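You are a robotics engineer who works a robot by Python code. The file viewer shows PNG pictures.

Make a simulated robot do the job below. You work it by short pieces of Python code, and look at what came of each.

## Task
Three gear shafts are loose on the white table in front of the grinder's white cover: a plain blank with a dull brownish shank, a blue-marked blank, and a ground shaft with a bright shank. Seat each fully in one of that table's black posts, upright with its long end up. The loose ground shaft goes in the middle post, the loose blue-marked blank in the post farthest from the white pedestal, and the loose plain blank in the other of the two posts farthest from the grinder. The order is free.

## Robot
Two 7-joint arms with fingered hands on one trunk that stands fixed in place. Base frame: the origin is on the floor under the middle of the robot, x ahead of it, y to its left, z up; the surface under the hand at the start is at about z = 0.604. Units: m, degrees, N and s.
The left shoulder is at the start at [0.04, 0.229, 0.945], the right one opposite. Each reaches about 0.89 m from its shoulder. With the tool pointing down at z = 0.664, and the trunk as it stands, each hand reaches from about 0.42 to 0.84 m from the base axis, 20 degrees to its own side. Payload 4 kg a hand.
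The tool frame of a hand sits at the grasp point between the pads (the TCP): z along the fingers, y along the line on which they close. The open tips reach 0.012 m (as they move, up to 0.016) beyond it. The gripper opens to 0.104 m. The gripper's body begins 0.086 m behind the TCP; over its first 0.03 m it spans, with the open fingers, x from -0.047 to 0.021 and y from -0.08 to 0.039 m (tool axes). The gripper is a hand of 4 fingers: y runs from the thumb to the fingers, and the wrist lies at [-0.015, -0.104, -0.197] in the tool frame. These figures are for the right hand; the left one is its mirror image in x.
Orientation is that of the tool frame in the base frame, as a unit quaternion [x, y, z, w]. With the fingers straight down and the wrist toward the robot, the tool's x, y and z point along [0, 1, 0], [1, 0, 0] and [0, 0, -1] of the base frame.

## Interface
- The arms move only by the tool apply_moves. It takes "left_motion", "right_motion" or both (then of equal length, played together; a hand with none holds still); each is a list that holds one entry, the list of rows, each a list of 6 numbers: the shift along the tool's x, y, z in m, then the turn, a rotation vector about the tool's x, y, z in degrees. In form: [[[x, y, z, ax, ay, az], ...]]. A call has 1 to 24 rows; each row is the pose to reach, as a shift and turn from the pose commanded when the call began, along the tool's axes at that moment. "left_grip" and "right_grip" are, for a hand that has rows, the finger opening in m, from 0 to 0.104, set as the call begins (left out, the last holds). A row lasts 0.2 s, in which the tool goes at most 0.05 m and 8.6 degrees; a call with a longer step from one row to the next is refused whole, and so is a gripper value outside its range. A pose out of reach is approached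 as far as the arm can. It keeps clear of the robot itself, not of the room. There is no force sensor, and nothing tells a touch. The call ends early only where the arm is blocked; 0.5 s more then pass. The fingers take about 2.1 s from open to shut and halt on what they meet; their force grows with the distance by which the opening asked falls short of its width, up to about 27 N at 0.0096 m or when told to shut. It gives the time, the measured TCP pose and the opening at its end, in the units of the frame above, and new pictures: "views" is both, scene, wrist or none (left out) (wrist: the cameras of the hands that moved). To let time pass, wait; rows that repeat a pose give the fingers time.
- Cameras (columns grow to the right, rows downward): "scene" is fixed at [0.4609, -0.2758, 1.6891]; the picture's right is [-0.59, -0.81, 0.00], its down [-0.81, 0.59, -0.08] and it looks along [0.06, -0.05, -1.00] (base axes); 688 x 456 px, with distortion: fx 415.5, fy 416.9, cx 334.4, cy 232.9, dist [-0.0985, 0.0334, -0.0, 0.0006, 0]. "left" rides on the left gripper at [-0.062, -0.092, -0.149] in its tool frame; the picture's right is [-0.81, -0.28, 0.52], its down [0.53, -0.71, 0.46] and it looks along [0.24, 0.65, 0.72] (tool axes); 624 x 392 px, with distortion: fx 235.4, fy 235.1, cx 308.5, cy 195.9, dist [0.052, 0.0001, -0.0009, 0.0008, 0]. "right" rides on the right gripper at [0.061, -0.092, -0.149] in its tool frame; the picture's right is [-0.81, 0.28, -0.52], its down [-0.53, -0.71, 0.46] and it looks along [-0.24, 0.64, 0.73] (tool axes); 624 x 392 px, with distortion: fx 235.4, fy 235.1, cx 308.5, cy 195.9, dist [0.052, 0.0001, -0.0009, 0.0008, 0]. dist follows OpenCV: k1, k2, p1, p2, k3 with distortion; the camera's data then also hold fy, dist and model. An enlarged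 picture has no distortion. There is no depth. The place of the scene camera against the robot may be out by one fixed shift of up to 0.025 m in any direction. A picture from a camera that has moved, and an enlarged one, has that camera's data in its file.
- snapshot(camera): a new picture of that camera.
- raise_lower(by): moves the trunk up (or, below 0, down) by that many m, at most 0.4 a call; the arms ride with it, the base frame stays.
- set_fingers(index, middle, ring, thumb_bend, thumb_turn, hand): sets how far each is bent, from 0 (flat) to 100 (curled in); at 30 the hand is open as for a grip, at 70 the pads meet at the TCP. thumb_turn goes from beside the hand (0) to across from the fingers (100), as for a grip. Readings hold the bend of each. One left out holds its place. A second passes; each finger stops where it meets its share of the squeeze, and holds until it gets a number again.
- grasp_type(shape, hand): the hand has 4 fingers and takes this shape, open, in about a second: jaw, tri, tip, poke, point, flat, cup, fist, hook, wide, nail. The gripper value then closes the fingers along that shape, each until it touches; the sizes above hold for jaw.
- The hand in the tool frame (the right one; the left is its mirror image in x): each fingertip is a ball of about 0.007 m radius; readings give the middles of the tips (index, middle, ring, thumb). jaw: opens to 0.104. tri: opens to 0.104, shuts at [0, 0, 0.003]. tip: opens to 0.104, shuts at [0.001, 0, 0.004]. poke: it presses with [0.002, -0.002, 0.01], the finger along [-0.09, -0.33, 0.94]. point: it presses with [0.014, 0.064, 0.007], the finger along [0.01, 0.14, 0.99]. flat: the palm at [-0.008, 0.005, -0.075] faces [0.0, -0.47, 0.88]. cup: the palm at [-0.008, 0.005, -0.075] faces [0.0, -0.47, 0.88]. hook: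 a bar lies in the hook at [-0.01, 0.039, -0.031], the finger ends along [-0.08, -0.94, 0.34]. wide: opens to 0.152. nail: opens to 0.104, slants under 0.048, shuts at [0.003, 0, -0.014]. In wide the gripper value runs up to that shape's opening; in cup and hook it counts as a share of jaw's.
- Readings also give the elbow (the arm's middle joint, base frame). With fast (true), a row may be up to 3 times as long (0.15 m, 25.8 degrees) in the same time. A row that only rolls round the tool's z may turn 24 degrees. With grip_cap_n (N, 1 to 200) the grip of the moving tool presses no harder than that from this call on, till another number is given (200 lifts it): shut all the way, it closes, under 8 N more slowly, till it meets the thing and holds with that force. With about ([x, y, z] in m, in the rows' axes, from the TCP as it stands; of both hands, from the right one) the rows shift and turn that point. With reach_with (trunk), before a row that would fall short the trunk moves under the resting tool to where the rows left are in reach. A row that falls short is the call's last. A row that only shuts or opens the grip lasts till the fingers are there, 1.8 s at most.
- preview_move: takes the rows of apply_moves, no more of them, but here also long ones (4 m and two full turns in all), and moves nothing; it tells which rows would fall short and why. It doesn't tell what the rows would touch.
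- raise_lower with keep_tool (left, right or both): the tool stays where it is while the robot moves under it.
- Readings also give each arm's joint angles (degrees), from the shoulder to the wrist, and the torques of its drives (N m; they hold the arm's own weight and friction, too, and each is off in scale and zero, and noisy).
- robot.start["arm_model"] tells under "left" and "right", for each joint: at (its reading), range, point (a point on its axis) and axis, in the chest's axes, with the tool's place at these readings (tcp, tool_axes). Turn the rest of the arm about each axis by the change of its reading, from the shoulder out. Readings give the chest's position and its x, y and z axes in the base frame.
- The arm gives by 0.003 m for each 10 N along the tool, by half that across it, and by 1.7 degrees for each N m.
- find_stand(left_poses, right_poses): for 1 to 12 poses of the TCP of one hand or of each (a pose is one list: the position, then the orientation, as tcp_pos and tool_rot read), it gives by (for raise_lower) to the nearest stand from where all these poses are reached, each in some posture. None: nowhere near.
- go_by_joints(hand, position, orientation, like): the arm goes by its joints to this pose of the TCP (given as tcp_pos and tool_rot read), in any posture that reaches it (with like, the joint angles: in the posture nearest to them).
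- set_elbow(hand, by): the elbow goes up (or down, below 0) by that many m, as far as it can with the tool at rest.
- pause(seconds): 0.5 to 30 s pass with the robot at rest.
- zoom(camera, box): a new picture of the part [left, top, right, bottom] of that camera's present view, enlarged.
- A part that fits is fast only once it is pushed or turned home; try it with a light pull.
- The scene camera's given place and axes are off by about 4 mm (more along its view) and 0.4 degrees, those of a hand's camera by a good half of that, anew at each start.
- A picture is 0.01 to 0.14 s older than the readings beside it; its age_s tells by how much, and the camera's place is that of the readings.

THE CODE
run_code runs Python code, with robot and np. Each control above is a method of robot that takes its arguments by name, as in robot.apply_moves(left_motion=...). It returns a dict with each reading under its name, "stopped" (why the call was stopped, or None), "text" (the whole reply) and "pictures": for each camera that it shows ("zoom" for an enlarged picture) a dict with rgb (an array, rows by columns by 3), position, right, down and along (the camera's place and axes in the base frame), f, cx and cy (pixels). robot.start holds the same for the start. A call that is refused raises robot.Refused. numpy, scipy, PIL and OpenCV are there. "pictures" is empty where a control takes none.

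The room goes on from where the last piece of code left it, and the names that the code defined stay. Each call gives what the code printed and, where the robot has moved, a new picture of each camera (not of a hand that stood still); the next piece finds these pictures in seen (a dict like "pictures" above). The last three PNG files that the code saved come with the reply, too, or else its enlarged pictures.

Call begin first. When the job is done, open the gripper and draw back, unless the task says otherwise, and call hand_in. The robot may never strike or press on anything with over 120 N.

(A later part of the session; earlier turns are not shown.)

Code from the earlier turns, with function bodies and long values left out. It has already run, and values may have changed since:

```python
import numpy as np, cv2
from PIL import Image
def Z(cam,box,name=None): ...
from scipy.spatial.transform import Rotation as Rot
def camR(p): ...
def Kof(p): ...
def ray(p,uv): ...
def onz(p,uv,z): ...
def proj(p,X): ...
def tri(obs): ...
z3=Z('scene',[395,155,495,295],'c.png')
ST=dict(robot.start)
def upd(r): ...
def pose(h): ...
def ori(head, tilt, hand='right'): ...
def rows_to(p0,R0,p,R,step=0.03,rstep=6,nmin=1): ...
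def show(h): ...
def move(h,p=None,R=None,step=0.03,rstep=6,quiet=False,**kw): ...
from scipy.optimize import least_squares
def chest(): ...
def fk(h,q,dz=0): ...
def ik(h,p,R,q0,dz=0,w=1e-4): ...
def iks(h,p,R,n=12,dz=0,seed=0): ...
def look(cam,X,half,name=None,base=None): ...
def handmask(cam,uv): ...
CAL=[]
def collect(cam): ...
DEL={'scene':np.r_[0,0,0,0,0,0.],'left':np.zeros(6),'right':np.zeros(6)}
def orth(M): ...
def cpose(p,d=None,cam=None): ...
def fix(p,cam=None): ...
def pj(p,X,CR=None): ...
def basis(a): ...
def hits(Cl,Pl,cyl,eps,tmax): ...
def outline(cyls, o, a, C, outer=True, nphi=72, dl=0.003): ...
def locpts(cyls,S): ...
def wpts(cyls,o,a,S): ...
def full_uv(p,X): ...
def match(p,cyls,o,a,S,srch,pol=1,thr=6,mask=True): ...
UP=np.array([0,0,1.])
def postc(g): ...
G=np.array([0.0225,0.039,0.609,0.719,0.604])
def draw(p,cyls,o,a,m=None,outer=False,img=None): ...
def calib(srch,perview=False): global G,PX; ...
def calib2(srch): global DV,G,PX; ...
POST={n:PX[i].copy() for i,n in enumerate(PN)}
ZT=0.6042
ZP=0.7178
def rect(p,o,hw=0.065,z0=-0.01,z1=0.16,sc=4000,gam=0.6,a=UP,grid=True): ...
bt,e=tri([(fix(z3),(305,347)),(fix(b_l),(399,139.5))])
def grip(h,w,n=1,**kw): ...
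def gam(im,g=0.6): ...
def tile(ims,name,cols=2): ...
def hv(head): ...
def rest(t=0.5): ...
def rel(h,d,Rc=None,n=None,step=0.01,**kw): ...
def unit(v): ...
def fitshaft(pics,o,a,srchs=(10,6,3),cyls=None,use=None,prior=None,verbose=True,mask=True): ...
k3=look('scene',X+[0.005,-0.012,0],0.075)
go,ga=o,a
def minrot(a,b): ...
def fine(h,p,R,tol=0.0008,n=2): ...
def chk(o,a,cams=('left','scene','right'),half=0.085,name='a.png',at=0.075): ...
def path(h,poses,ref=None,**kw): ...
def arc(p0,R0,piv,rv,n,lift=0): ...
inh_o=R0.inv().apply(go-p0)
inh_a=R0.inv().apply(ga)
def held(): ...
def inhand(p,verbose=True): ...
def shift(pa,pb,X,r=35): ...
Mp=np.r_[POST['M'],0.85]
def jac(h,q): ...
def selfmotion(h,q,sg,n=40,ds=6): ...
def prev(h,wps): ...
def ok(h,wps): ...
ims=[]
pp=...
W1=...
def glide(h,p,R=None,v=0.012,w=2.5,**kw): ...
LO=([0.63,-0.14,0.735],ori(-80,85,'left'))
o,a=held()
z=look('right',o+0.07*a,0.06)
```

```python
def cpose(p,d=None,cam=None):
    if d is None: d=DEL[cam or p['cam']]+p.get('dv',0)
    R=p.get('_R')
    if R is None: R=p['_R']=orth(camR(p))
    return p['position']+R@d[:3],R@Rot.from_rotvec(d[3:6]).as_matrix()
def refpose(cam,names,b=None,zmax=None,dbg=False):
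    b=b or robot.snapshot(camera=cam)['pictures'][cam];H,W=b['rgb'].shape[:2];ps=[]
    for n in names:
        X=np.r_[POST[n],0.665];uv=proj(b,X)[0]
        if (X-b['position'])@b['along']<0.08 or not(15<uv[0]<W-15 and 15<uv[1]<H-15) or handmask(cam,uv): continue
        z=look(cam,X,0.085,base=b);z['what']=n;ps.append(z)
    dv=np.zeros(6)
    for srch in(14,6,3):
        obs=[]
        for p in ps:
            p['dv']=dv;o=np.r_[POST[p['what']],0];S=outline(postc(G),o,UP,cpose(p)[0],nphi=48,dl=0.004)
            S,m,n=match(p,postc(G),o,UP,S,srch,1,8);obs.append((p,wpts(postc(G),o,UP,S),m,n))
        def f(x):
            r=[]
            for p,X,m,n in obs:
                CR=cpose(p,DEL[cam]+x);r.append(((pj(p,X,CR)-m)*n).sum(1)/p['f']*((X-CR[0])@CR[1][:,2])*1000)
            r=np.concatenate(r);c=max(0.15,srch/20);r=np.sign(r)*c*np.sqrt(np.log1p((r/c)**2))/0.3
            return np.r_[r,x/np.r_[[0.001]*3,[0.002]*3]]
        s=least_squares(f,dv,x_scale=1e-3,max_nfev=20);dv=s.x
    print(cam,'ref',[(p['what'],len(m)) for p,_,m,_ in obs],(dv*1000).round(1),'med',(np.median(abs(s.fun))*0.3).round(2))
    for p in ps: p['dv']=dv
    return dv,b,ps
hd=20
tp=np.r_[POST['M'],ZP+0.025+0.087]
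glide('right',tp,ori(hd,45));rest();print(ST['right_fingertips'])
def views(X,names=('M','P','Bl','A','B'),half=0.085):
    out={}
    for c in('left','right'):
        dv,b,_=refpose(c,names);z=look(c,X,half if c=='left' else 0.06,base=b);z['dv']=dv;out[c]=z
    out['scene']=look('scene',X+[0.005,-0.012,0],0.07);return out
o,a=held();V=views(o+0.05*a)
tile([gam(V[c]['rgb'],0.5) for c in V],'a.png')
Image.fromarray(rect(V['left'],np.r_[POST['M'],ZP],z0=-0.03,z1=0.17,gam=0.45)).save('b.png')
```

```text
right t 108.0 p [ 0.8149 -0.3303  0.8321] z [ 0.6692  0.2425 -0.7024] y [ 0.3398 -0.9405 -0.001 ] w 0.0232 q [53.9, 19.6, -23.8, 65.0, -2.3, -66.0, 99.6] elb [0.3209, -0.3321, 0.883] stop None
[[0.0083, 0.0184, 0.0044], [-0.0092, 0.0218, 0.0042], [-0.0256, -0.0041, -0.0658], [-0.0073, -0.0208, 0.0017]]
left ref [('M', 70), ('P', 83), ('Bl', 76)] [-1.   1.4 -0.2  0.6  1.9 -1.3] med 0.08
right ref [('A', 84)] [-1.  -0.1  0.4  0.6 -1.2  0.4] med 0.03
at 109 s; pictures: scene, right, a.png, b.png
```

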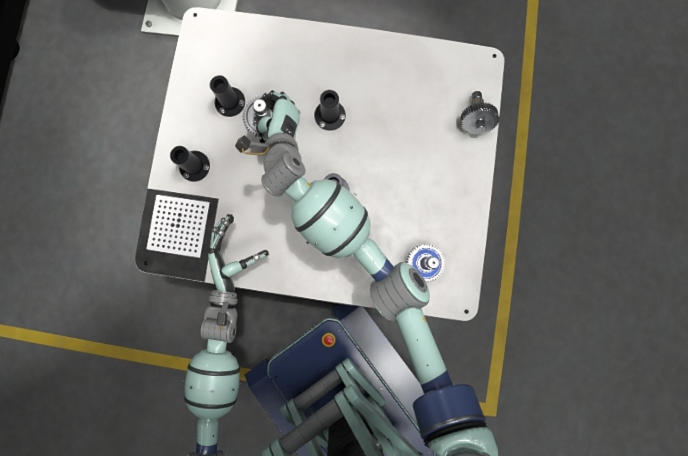

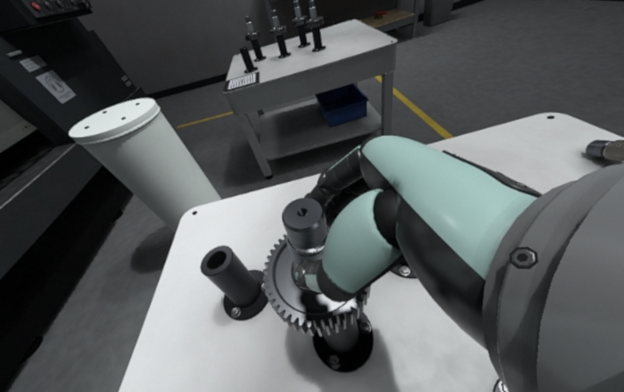

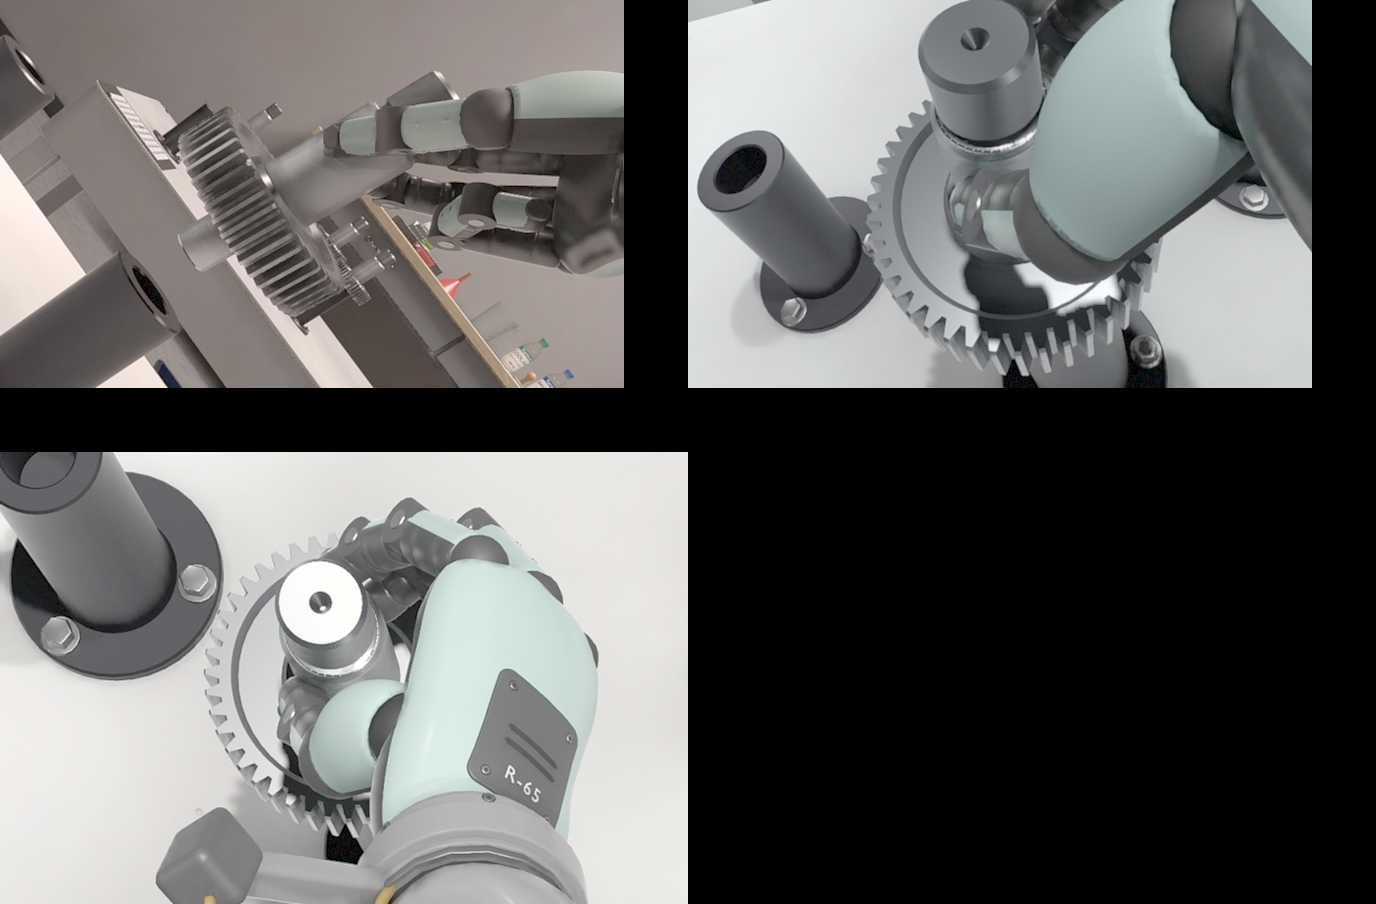

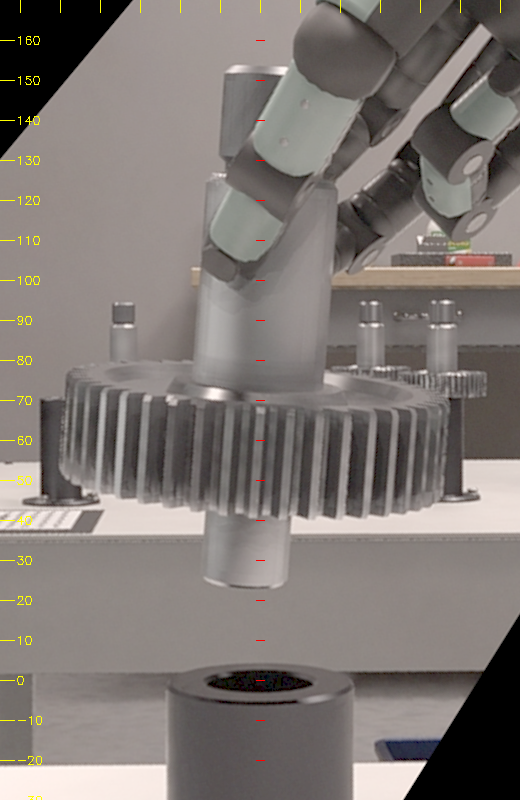

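```python
def plan(p,o,a=UP,hw=0.055,sc=6000,g=0.6):
    B=basis(a);us=np.arange(-hw,hw,1/sc);U,Vv=np.meshgrid(us,-us)
    uv=pj(p,o+U.reshape(-1,1)*B[:,0]+Vv.reshape(-1,1)*B[:,1]).astype(np.float32).reshape(*U.shape,2)
    im=gam(cv2.remap(p['rgb'],uv[...,0],uv[...,1],cv2.INTER_CUBIC),g);c=int(hw*sc)
    for r in np.arange(-hw//0.005*0.005,hw,0.005):
        k=int(round(c+r*sc));cv2.line(im,(k,c-3),(k,c+3),(255,0,0),1);cv2.line(im,(c-3,k),(c+3,k),(255,0,0),1)
    return im
pm=[p for p in CAL if p['vid']==0 and p['what']=='Bl'][0]
tile([plan(z3,np.r_[bt[:2],ZT+0.049]),plan(k3,go+0.049*ga,ga),plan(pm,np.r_[POST['Bl'],ZP],hw=0.0275,sc=12000),plan(k3,go+0.128*ga,ga,hw=0.0275,sc=12000)],'a.png')
```

```text
at 109 s; pictures: a.png
```

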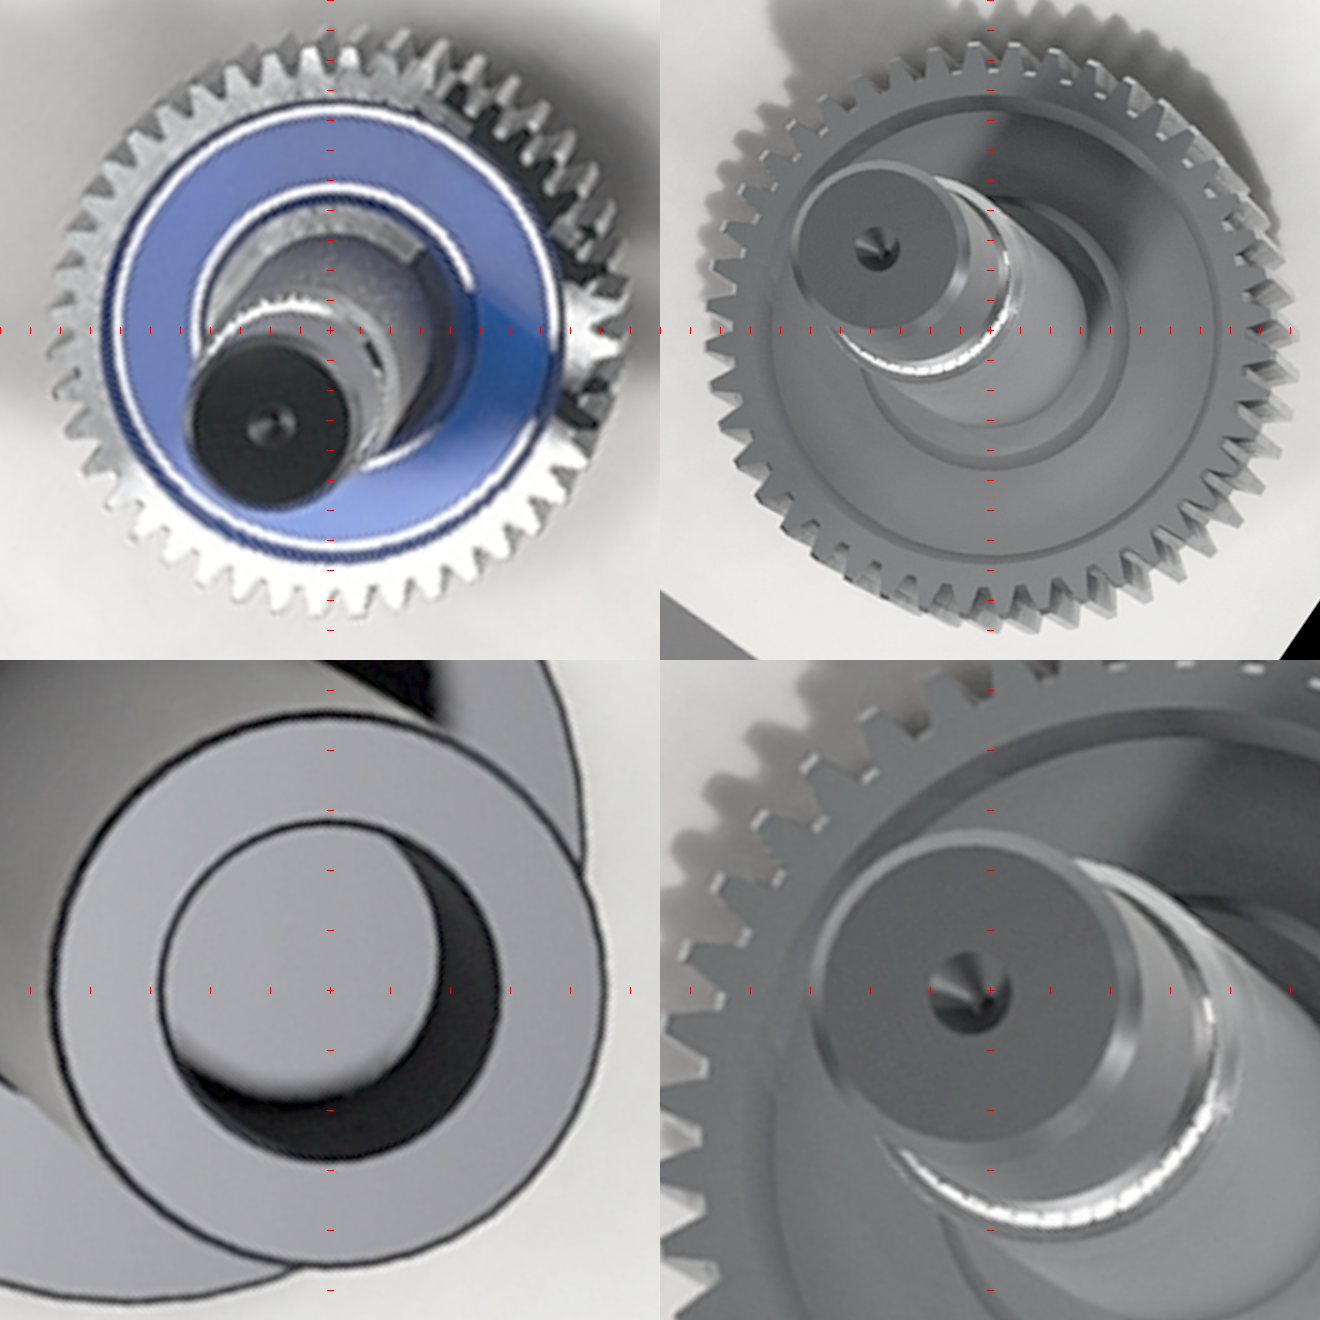

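```python
SH=[(0.0109,0.0,0.025),(0.048,0.025,0.049),(0.0165,0.049,0.100),(0.014,0.104,0.1275)]
CAPS=[((-0.004,-0.02,0.003),(-0.002,-0.036,-0.018),0.011),((-0.002,-0.036,-0.018),(0,-0.045,-0.045),0.012),((0,-0.045,-0.045),(0,-0.025,-0.085),0.018),
      ((0.008,0.02,0.004),(0.009,0.038,-0.035),0.010),((-0.009,0.02,0.004),(-0.009,0.038,-0.035),0.010),((0.009,0.038,-0.035),(0.009,0.028,-0.068),0.011),
      ((0.005,0.025,-0.07),(0.0,-0.03,-0.12),0.02),((-0.02,0.025,-0.07),(-0.02,-0.03,-0.12),0.02),((-0.012,-0.045,-0.12),(-0.015,-0.104,-0.197),0.04)]
def occl(C,X,hp):
    P,R=hp;bad=np.zeros(len(X),bool);D=X-C;L=np.linalg.norm(D,axis=1);D=D/L[:,None]
    for a,b,r in CAPS:
        for t in np.linspace(0,1,7):
            c=P+R.apply(np.array(a)*(1-t)+np.array(b)*t)-C;s=D@c
            bad|=(s<L+0.004)&(s>0.02)&(np.linalg.norm(c-s[:,None]*D,axis=1)<r)
    return bad
def samples(p,o,a,hp):
    C=cpose(p)[0];Cl=basis(a).T@(C-o);cy=SH+[(0.0388,0.04,0.0491),(0.0123,0.12,0.128),(0.0034,0.12,0.128)]
    S=outline(SH,o,a,C,False,nphi=48,dl=0.002)
    S=S[(S[:,0]!=1)&((S[:,3]==0)|((S[:,0]==0)&(S[:,2]==0)))]
    el=Cl[2]-0.128;ex=[]
    if el/np.linalg.norm(Cl)>0.25:
        for i,n in((4,90),(5,40),(6,16)): ex+=[(i,ph,1,1) for ph in np.linspace(0,2*np.pi,n,endpoint=False)]
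        ex=np.array(ex);Pl=locpts(cy,ex);k=~((hits(Cl,Pl,SH[2],-0.001,0.995)|hits(Cl,Pl,SH[3],-0.001,0.995))&(ex[:,0]==4));S=np.vstack([S,ex[k]])
    if hp is not None: S=S[~occl(C,wpts(cy,o,a,S),hp)]
    return cy,S
def fit2(pics,o,a,hp=None,srchs=(8,5,3),prior=None,name=None):
    o=np.array(o,float);a=unit(a)
    for srch in srchs:
        obs=[]
        for p in pics:
            cy,S=samples(p,o,a,hp);ring=S[:,0]==4
            res=[match(p,cy,o,a,S[k],srch,pol,3,False) for k,pol in((~ring,0),(ring,1)) if k.sum()>2]
            S,m,n=[np.vstack(x) for x in zip(*res)];obs.append((p,(wpts(cy,o,a,S)-o)@basis(a),m,n))
        B=basis(a);c=o+0.06*a
        def tr(x):
            R=Rot.from_rotvec(B[:,:2]@x[3:5]).as_matrix();return c+x[:3]-0.06*R@a,R@B
        def f(x):
            oo,BB=tr(x);r=[]
            for p,L,m,n in obs:
                X=oo+L@BB.T;C,R=cpose(p);r.append(((pj(p,X)-m)*n).sum(1)/p['f']*((X-C)@R[:,2])*1000)
            r=np.concatenate(r);cc=max(0.3,srch/12);r=np.sign(r)*cc*np.sqrt(np.log1p((r/cc)**2))
            return np.r_[r,x[:3]*20,x[3:]*1,prior(oo,BB[:,2]) if prior else []]
        s=least_squares(f,np.zeros(5),x_scale=[1e-3]*3+[1e-2]*2,max_nfev=30);o,BB=tr(s.x);a=BB[:,2]
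    print('o',o,'a',a,'tilt',round(np.degrees(np.arccos(a[2])),2),'n',[len(b[1]) for b in obs],'med',np.median(abs(s.fun)).round(3))
    if name:
        ims=[]
        for p,L,m,n in obs:
            im=np.ascontiguousarray(gam(p['rgb'],0.55));cy,S=samples(p,o,a,hp)
            for u in m: cv2.circle(im,tuple(np.round(u*16).astype(int)),16,(0,255,0),-1,cv2.LINE_AA,4)
            for u in pj(p,wpts(cy,o,a,S)): cv2.circle(im,tuple(np.round(u*16).astype(int)),14,(255,0,0),-1,cv2.LINE_AA,4)
            ims.append(im)
        tile(ims,name)
    return o,a
tp_,e=tri([(fix(V['right']),(976-688,38)),(fix(V['scene']),(320,602-452))]);print(tp_,e)
o_l,v_l=ray(fix(V['left']),(189,252));t=((tp_-o_l)@v_l);cands=[o_l+v_l*s for s in np.linspace(t-0.03,t+0.03,61)]
gc,e=tri([(fix(V['right']),(1012-688,207)),(fix(V['scene']),(340,684-452))]);print(gc,e)
a=unit(tp_-gc);o=tp_-0.128*a;print(o,a)
o,a=fit2(list(V.values()),o,a,pose('right'),srchs=(12,8,5,3),name='a.png')
```

```text
[ 0.8068 -0.3319  0.8711] [0.00016912505601949056, 0.0001691250560195825]
[ 0.8155 -0.3285  0.7871] [0.001426257953995331, 0.0014262579539952975]
[ 0.82   -0.3268  0.7438] [-0.1032 -0.0403  0.9938]
o [ 0.8212 -0.3324  0.7433] a [-0.1095  0.003   0.994 ] tilt 6.29 n [72, 100, 124] med 0.107
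at 109 s; pictures: a.png
```

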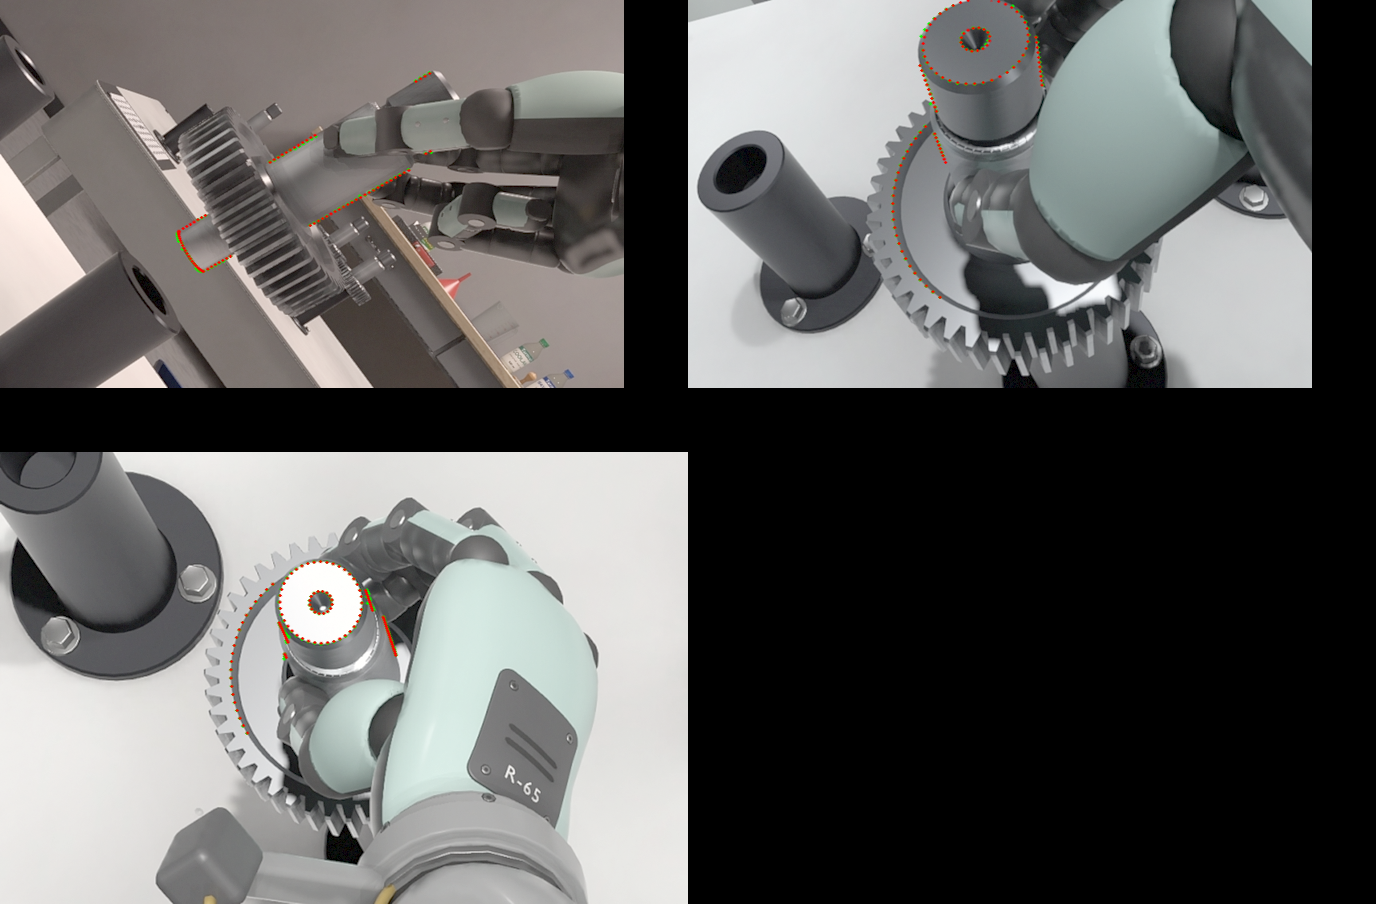

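```python
def sethold(o,a):
    global inh_o,inh_a
    p,R=pose('right');inh_o=R.inv().apply(o-p);inh_a=R.inv().apply(a)
def target(post,h,gain=1.0):
    o,a=held();p,R=pose('right');Q=Rot.from_rotvec(minrot(a,UP).as_rotvec()*gain);R2=Q*R
    return np.r_[POST[post],ZP+h]-R2.apply(inh_o),R2
def measure(post,names=('M','P','Bl','A','B'),srchs=(10,6,3),cams=('left','right','scene')):
    global V
    o,a=held();V=views(o+0.055*a,names);o,a=fit2([V[c] for c in cams],o,a,pose('right'),srchs=srchs,name='a.png');sethold(o,a)
    print('stub off mm',((o-np.r_[POST[post],ZP])*1000).round(1),'tips',ST['right_fingertips'])
    Image.fromarray(rect(V['left'],np.r_[POST[post],ZP],z0=-0.03,z1=0.15,gam=0.45)).save('b.png');return o,a
sethold(o,a)
t=target('M',0.010);print(ok('right',[t,(t[0]-[0,0,0.04],t[1])]))
glide('right',*t,v=0.004,w=1.0);rest()
o,a=measure('M')
```

```text
OK
right t 111.0 p [ 0.8144 -0.3297  0.8176] z [ 0.5853  0.2455 -0.7728] y [ 0.3404 -0.9394 -0.0406] w 0.0232 q [57.3, 17.9, -24.0, 58.5, 0.1, -68.7, 95.6] elb [0.3323, -0.323, 0.8949] stop None
left ref [('M', 74), ('P', 84), ('Bl', 76)] [-1.1  1.4 -0.2  0.6  1.9 -1.3] med 0.08
right ref [('A', 92)] [-0.2  0.7 -0.8 -2.4 -0.9  0.1] med 0.03
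o [ 0.8162 -0.3304  0.7277] a [-0.038  -0.0166  0.9991] tilt 2.38 n [75, 102, 98] med 0.095
stub off mm [1.9 1.2 9.9] tips [[0.0083, 0.0184, 0.0044], [-0.0092, 0.0218, 0.0042], [-0.0256, -0.0041, -0.0658], [-0.0073, -0.0208, 0.0017]]
at 111 s; pictures: scene, right, a.png, b.png
```

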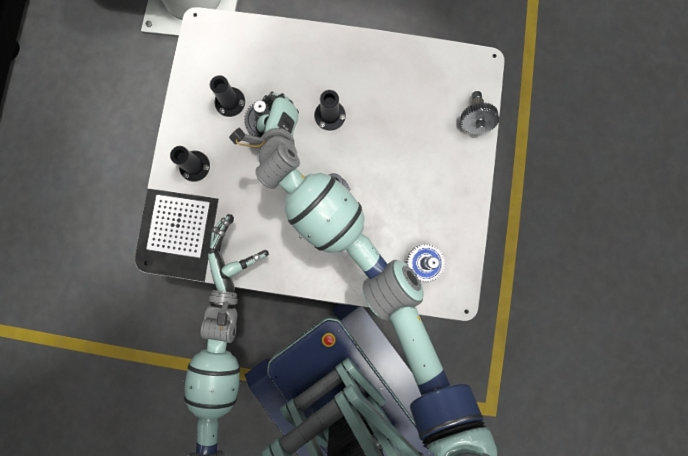

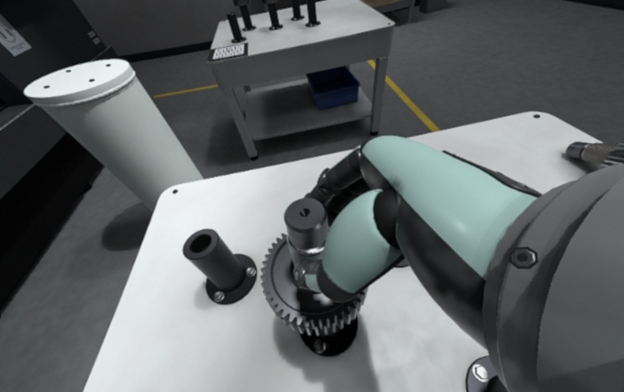

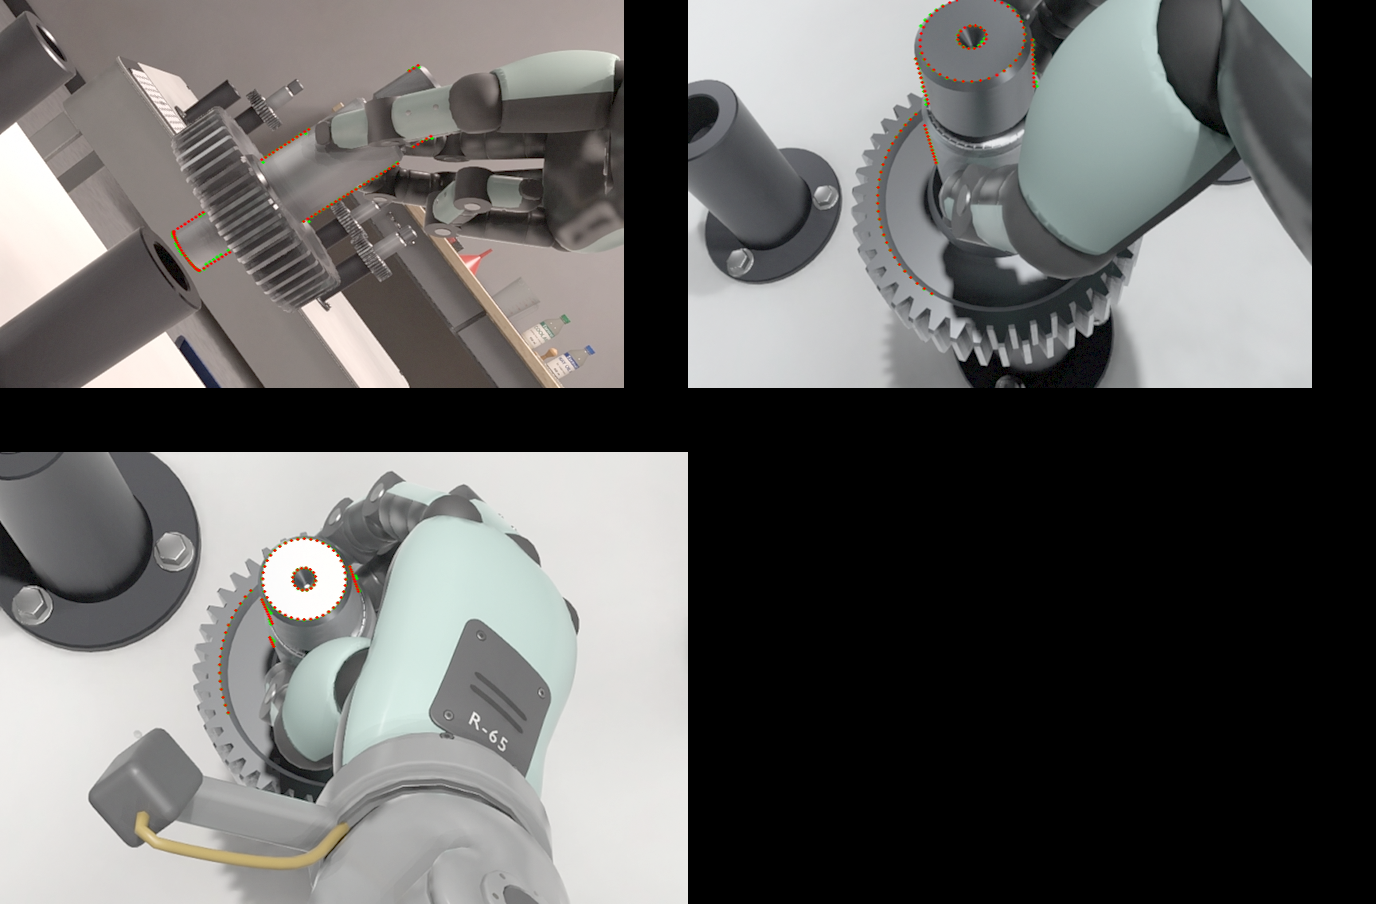

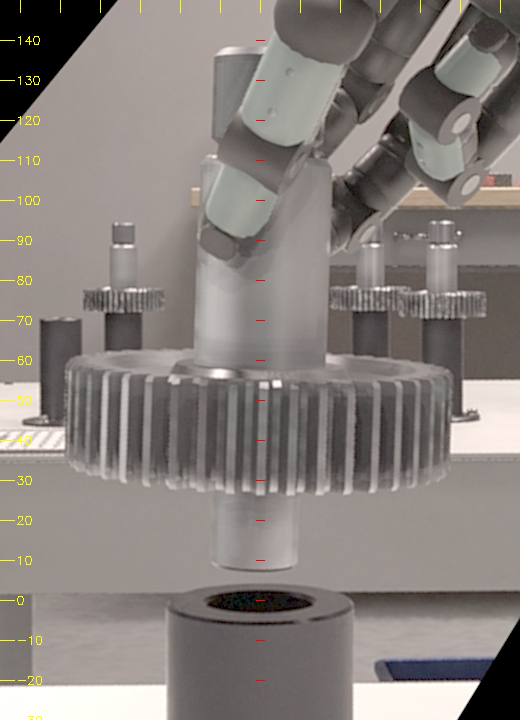

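```python
t=target('M',0.004);glide('right',*t,v=0.002,w=0.6);rest()
o,a=measure('M')
```

```text
right t 112.7 p [ 0.8171 -0.3304  0.8125] z [ 0.5582  0.2361 -0.7954] y [ 0.3396 -0.9397 -0.0406] w 0.0229 q [58.5, 17.2, -24.5, 55.9, 0.1, -69.2, 94.5] elb [0.3379, -0.3197, 0.9038] stop None
left ref [('M', 70), ('P', 84), ('Bl', 76)] [-0.9  1.4 -0.2  0.5  1.8 -0.7] med 0.08
right ref [('A', 92)] [ 0.4  0.5  0.3 -0.6 -0.1  0.2] med 0.03
o [ 0.8154 -0.3294  0.7225] a [-0.0128 -0.0175  0.9998] tilt 1.24 n [75, 110, 94] med 0.114
stub off mm [1.  2.1 4.7] tips [[0.0083, 0.0184, 0.0044], [-0.0092, 0.0218, 0.0042], [-0.0256, -0.0041, -0.0658], [-0.0059, -0.0198, 0.0017]]
at 113 s; pictures: scene, right, a.png, b.png
```

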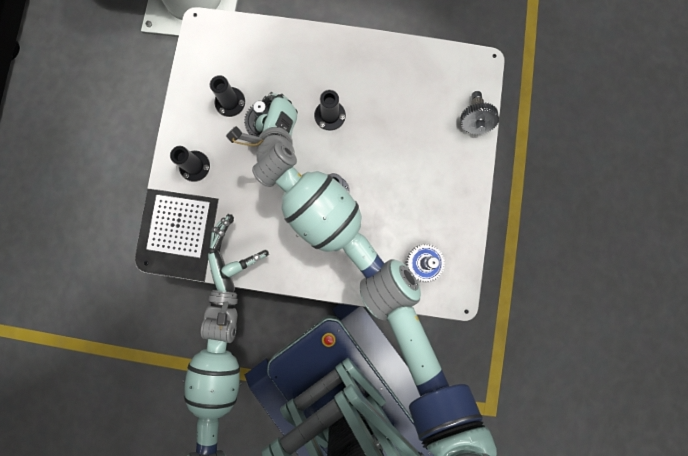

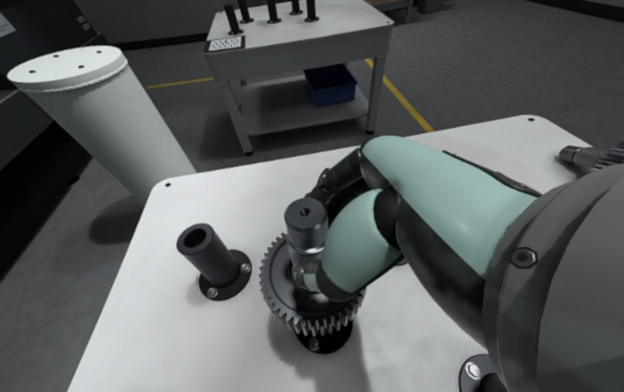

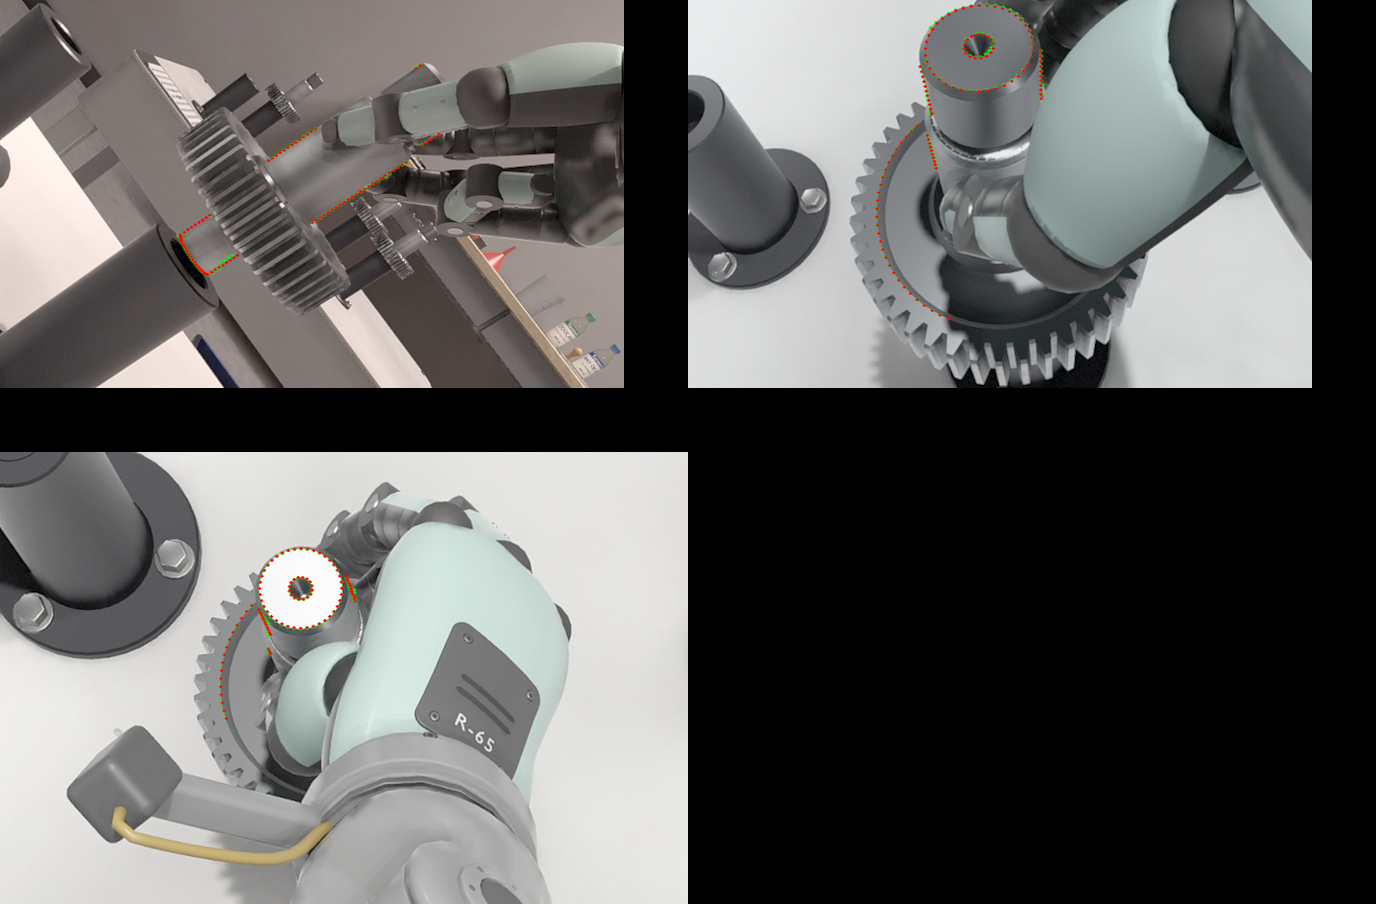

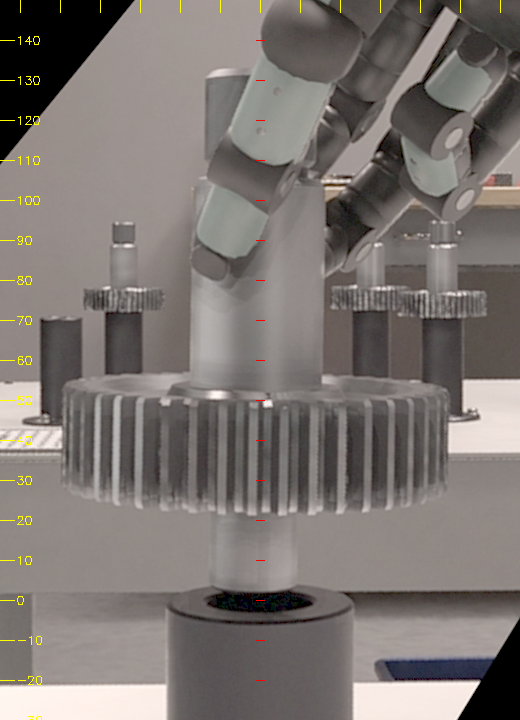

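```python
t=target('M',0.003,gain=0);glide('right',*t,v=0.002,w=0.6);rest()
o,a=measure('M')
if np.linalg.norm(o[:2]-POST['M'])<0.0018:
    t=target('M',-0.008,gain=0);glide('right',*t,v=0.002,w=0.6);rest();o,a=measure('M');print(ST['right_joint torques'])
```

```text
right t 114.3 p [ 0.8173 -0.3326  0.8101] z [ 0.5582  0.2361 -0.7954] y [ 0.3396 -0.9397 -0.0406] w 0.0229 q [58.3, 17.4, -24.4, 56.0, 0.1, -68.9, 94.5] elb [0.3371, -0.3216, 0.8974] stop None
left ref [('M', 66), ('P', 84), ('Bl', 76)] [-0.9  1.5 -0.1  0.6  1.8 -0.9] med 0.07
right ref [('A', 92)] [-0.3  0.4  0.8  0.5 -0.7  0.5] med 0.03
o [ 0.8147 -0.3319  0.7204] a [-0.0137 -0.0164  0.9998] tilt 1.23 n [71, 105, 90] med 0.089
stub off mm [ 0.3 -0.4  2.6] tips [[0.0095, 0.0184, 0.0037], [-0.0091, 0.0218, 0.0042], [-0.0256, -0.0041, -0.0658], [-0.0056, -0.0194, 0.002]]
right t 116.4 p [ 0.8161 -0.3322  0.8009] z [ 0.5582  0.2361 -0.7954] y [ 0.3396 -0.9397 -0.0406] w 0.0227 q [57.6, 17.2, -24.4, 55.3, -0.2, -67.7, 94.9] elb [0.3371, -0.3197, 0.8975] stop None
left ref [('M', 67), ('P', 83), ('Bl', 76)] [-0.9  1.4 -0.2  0.6  1.8 -0.9] med 0.08
right ref [('A', 92)] [ 0.6  0.4  0.3 -1.3  0.8 -0.2] med 0.03
o [ 0.8149 -0.3332  0.7096] a [-0.0228 -0.0092  0.9997] tilt 1.41 n [50, 106, 92] med 0.085
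stub off mm [ 0.5 -1.7 -8.2] tips [[0.0095, 0.0184, 0.0037], [-0.0091, 0.0218, 0.0042], [-0.0256, -0.0041, -0.0658], [-0.0068, -0.02, 0.0018]]
[35.43, 4.33, 4.99, 13.53, -1.72, 2.98, 0.64]
at 117 s; pictures: scene, right, a.png, b.png
```

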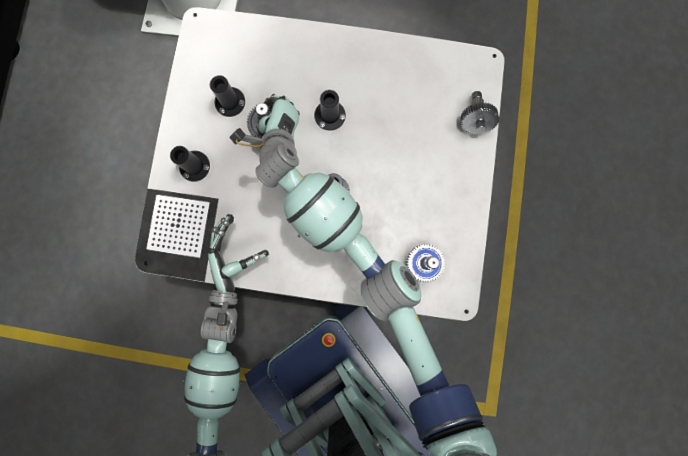

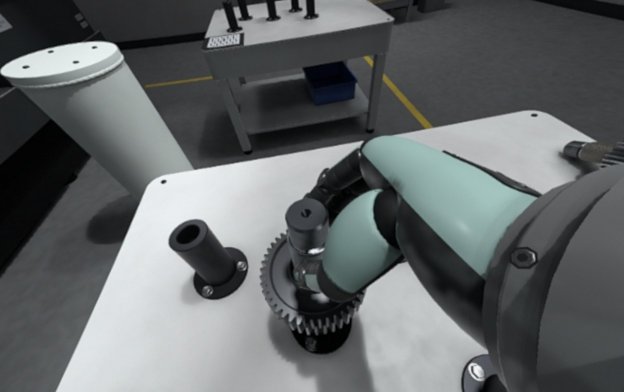

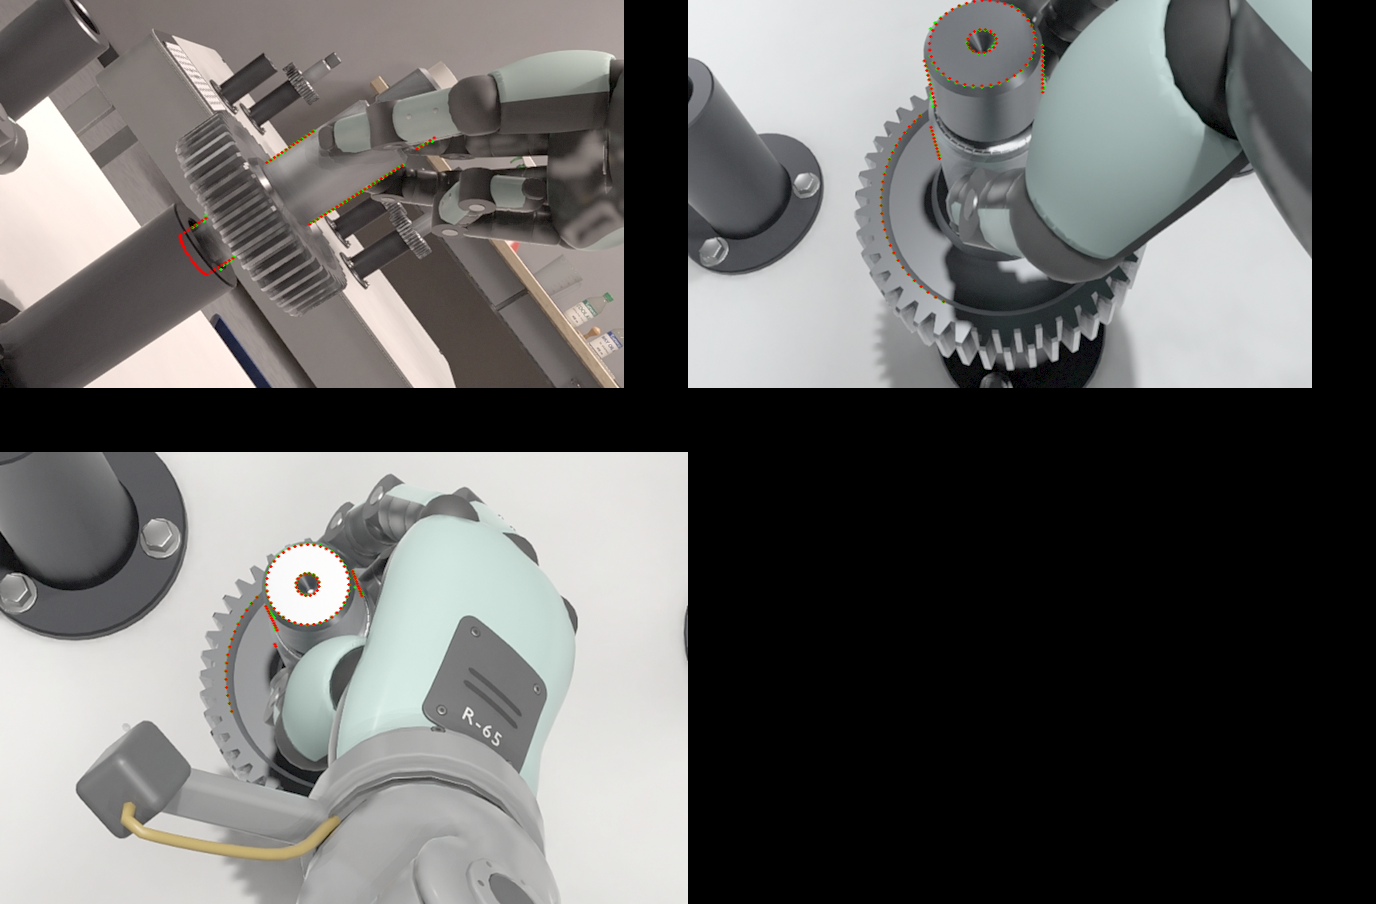

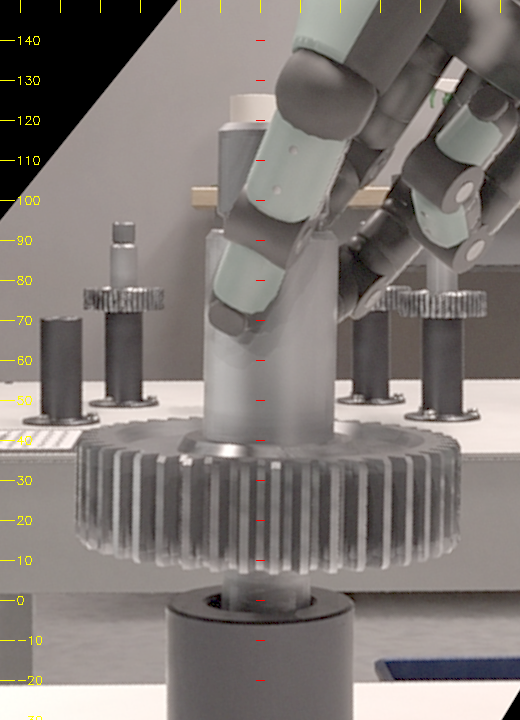

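```python
p,R=pose('right')
glide('right',p+[0.0003,0.0012,-0.0125],R,v=0.002);rest();o,a=measure('M');print(ST['right_joint torques'])
p,R=pose('right');d=np.r_[0.5*(POST['M']-o[:2]),ZP-0.0275-o[2]];print(d)
glide('right',p+d,R,v=0.0012);rest();o,a=measure('M');print(ST['right_joint torques'])
```

```text
right t 119.9 p [ 0.8173 -0.3311  0.7874] z [ 0.5582  0.2361 -0.7954] y [ 0.3396 -0.9397 -0.0406] w 0.0227 q [57.2, 16.7, -24.5, 53.6, -0.9, -65.9, 95.5] elb [0.3376, -0.3155, 0.8953] stop None
left ref [('M', 53), ('P', 86), ('Bl', 76)] [-0.2  0.9 -0.3  0.1  0.9  0.3] med 0.07
right ref [('A', 92)] [-0.3 -0.  -0.   0.2 -0.2 -0.1] med 0.03
o [ 0.8171 -0.3308  0.6975] a [-0.0243 -0.0128  0.9996] tilt 1.57 n [41, 111, 95] med 0.077
stub off mm [  2.7   0.7 -20.3] tips [[0.0095, 0.0184, 0.0037], [-0.0091, 0.0218, 0.0042], [-0.0256, -0.0041, -0.0658], [-0.006, -0.0203, 0.0013]]
[35.45, 3.4, 4.24, 13.2, -1.6, 2.81, 0.62]
[-0.0013 -0.0004 -0.0072]
right t 122.6 p [ 0.8159 -0.3311  0.7827] z [ 0.5594  0.2368 -0.7944] y [ 0.3413 -0.9391 -0.0396] w 0.0227 q [56.6, 16.7, -24.5, 53.8, -1.1, -65.5, 95.7] elb [0.3327, -0.3154, 0.8913] stop None
left ref [('M', 55), ('P', 87), ('Bl', 76)] [-0.2  0.6  0.5  1.5  0.1 -0.4] med 0.06
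right ref [('A', 94)] [-0.1  0.4 -0.3  0.1 -0.7  0.1] med 0.03
o [ 0.8139 -0.3321  0.6938] a [-0.0054 -0.0006  1.    ] tilt 0.31 n [37, 108, 93] med 0.144
stub off mm [ -0.5  -0.6 -24. ] tips [[0.0095, 0.0184, 0.0037], [-0.0091, 0.0218, 0.0042], [-0.0256, -0.0041, -0.0658], [-0.006, -0.0203, 0.0013]]
[28.6, 3.52, 3.72, 9.93, -0.94, 1.35, 0.33]
at 123 s; pictures: scene, right, a.png, b.png
```

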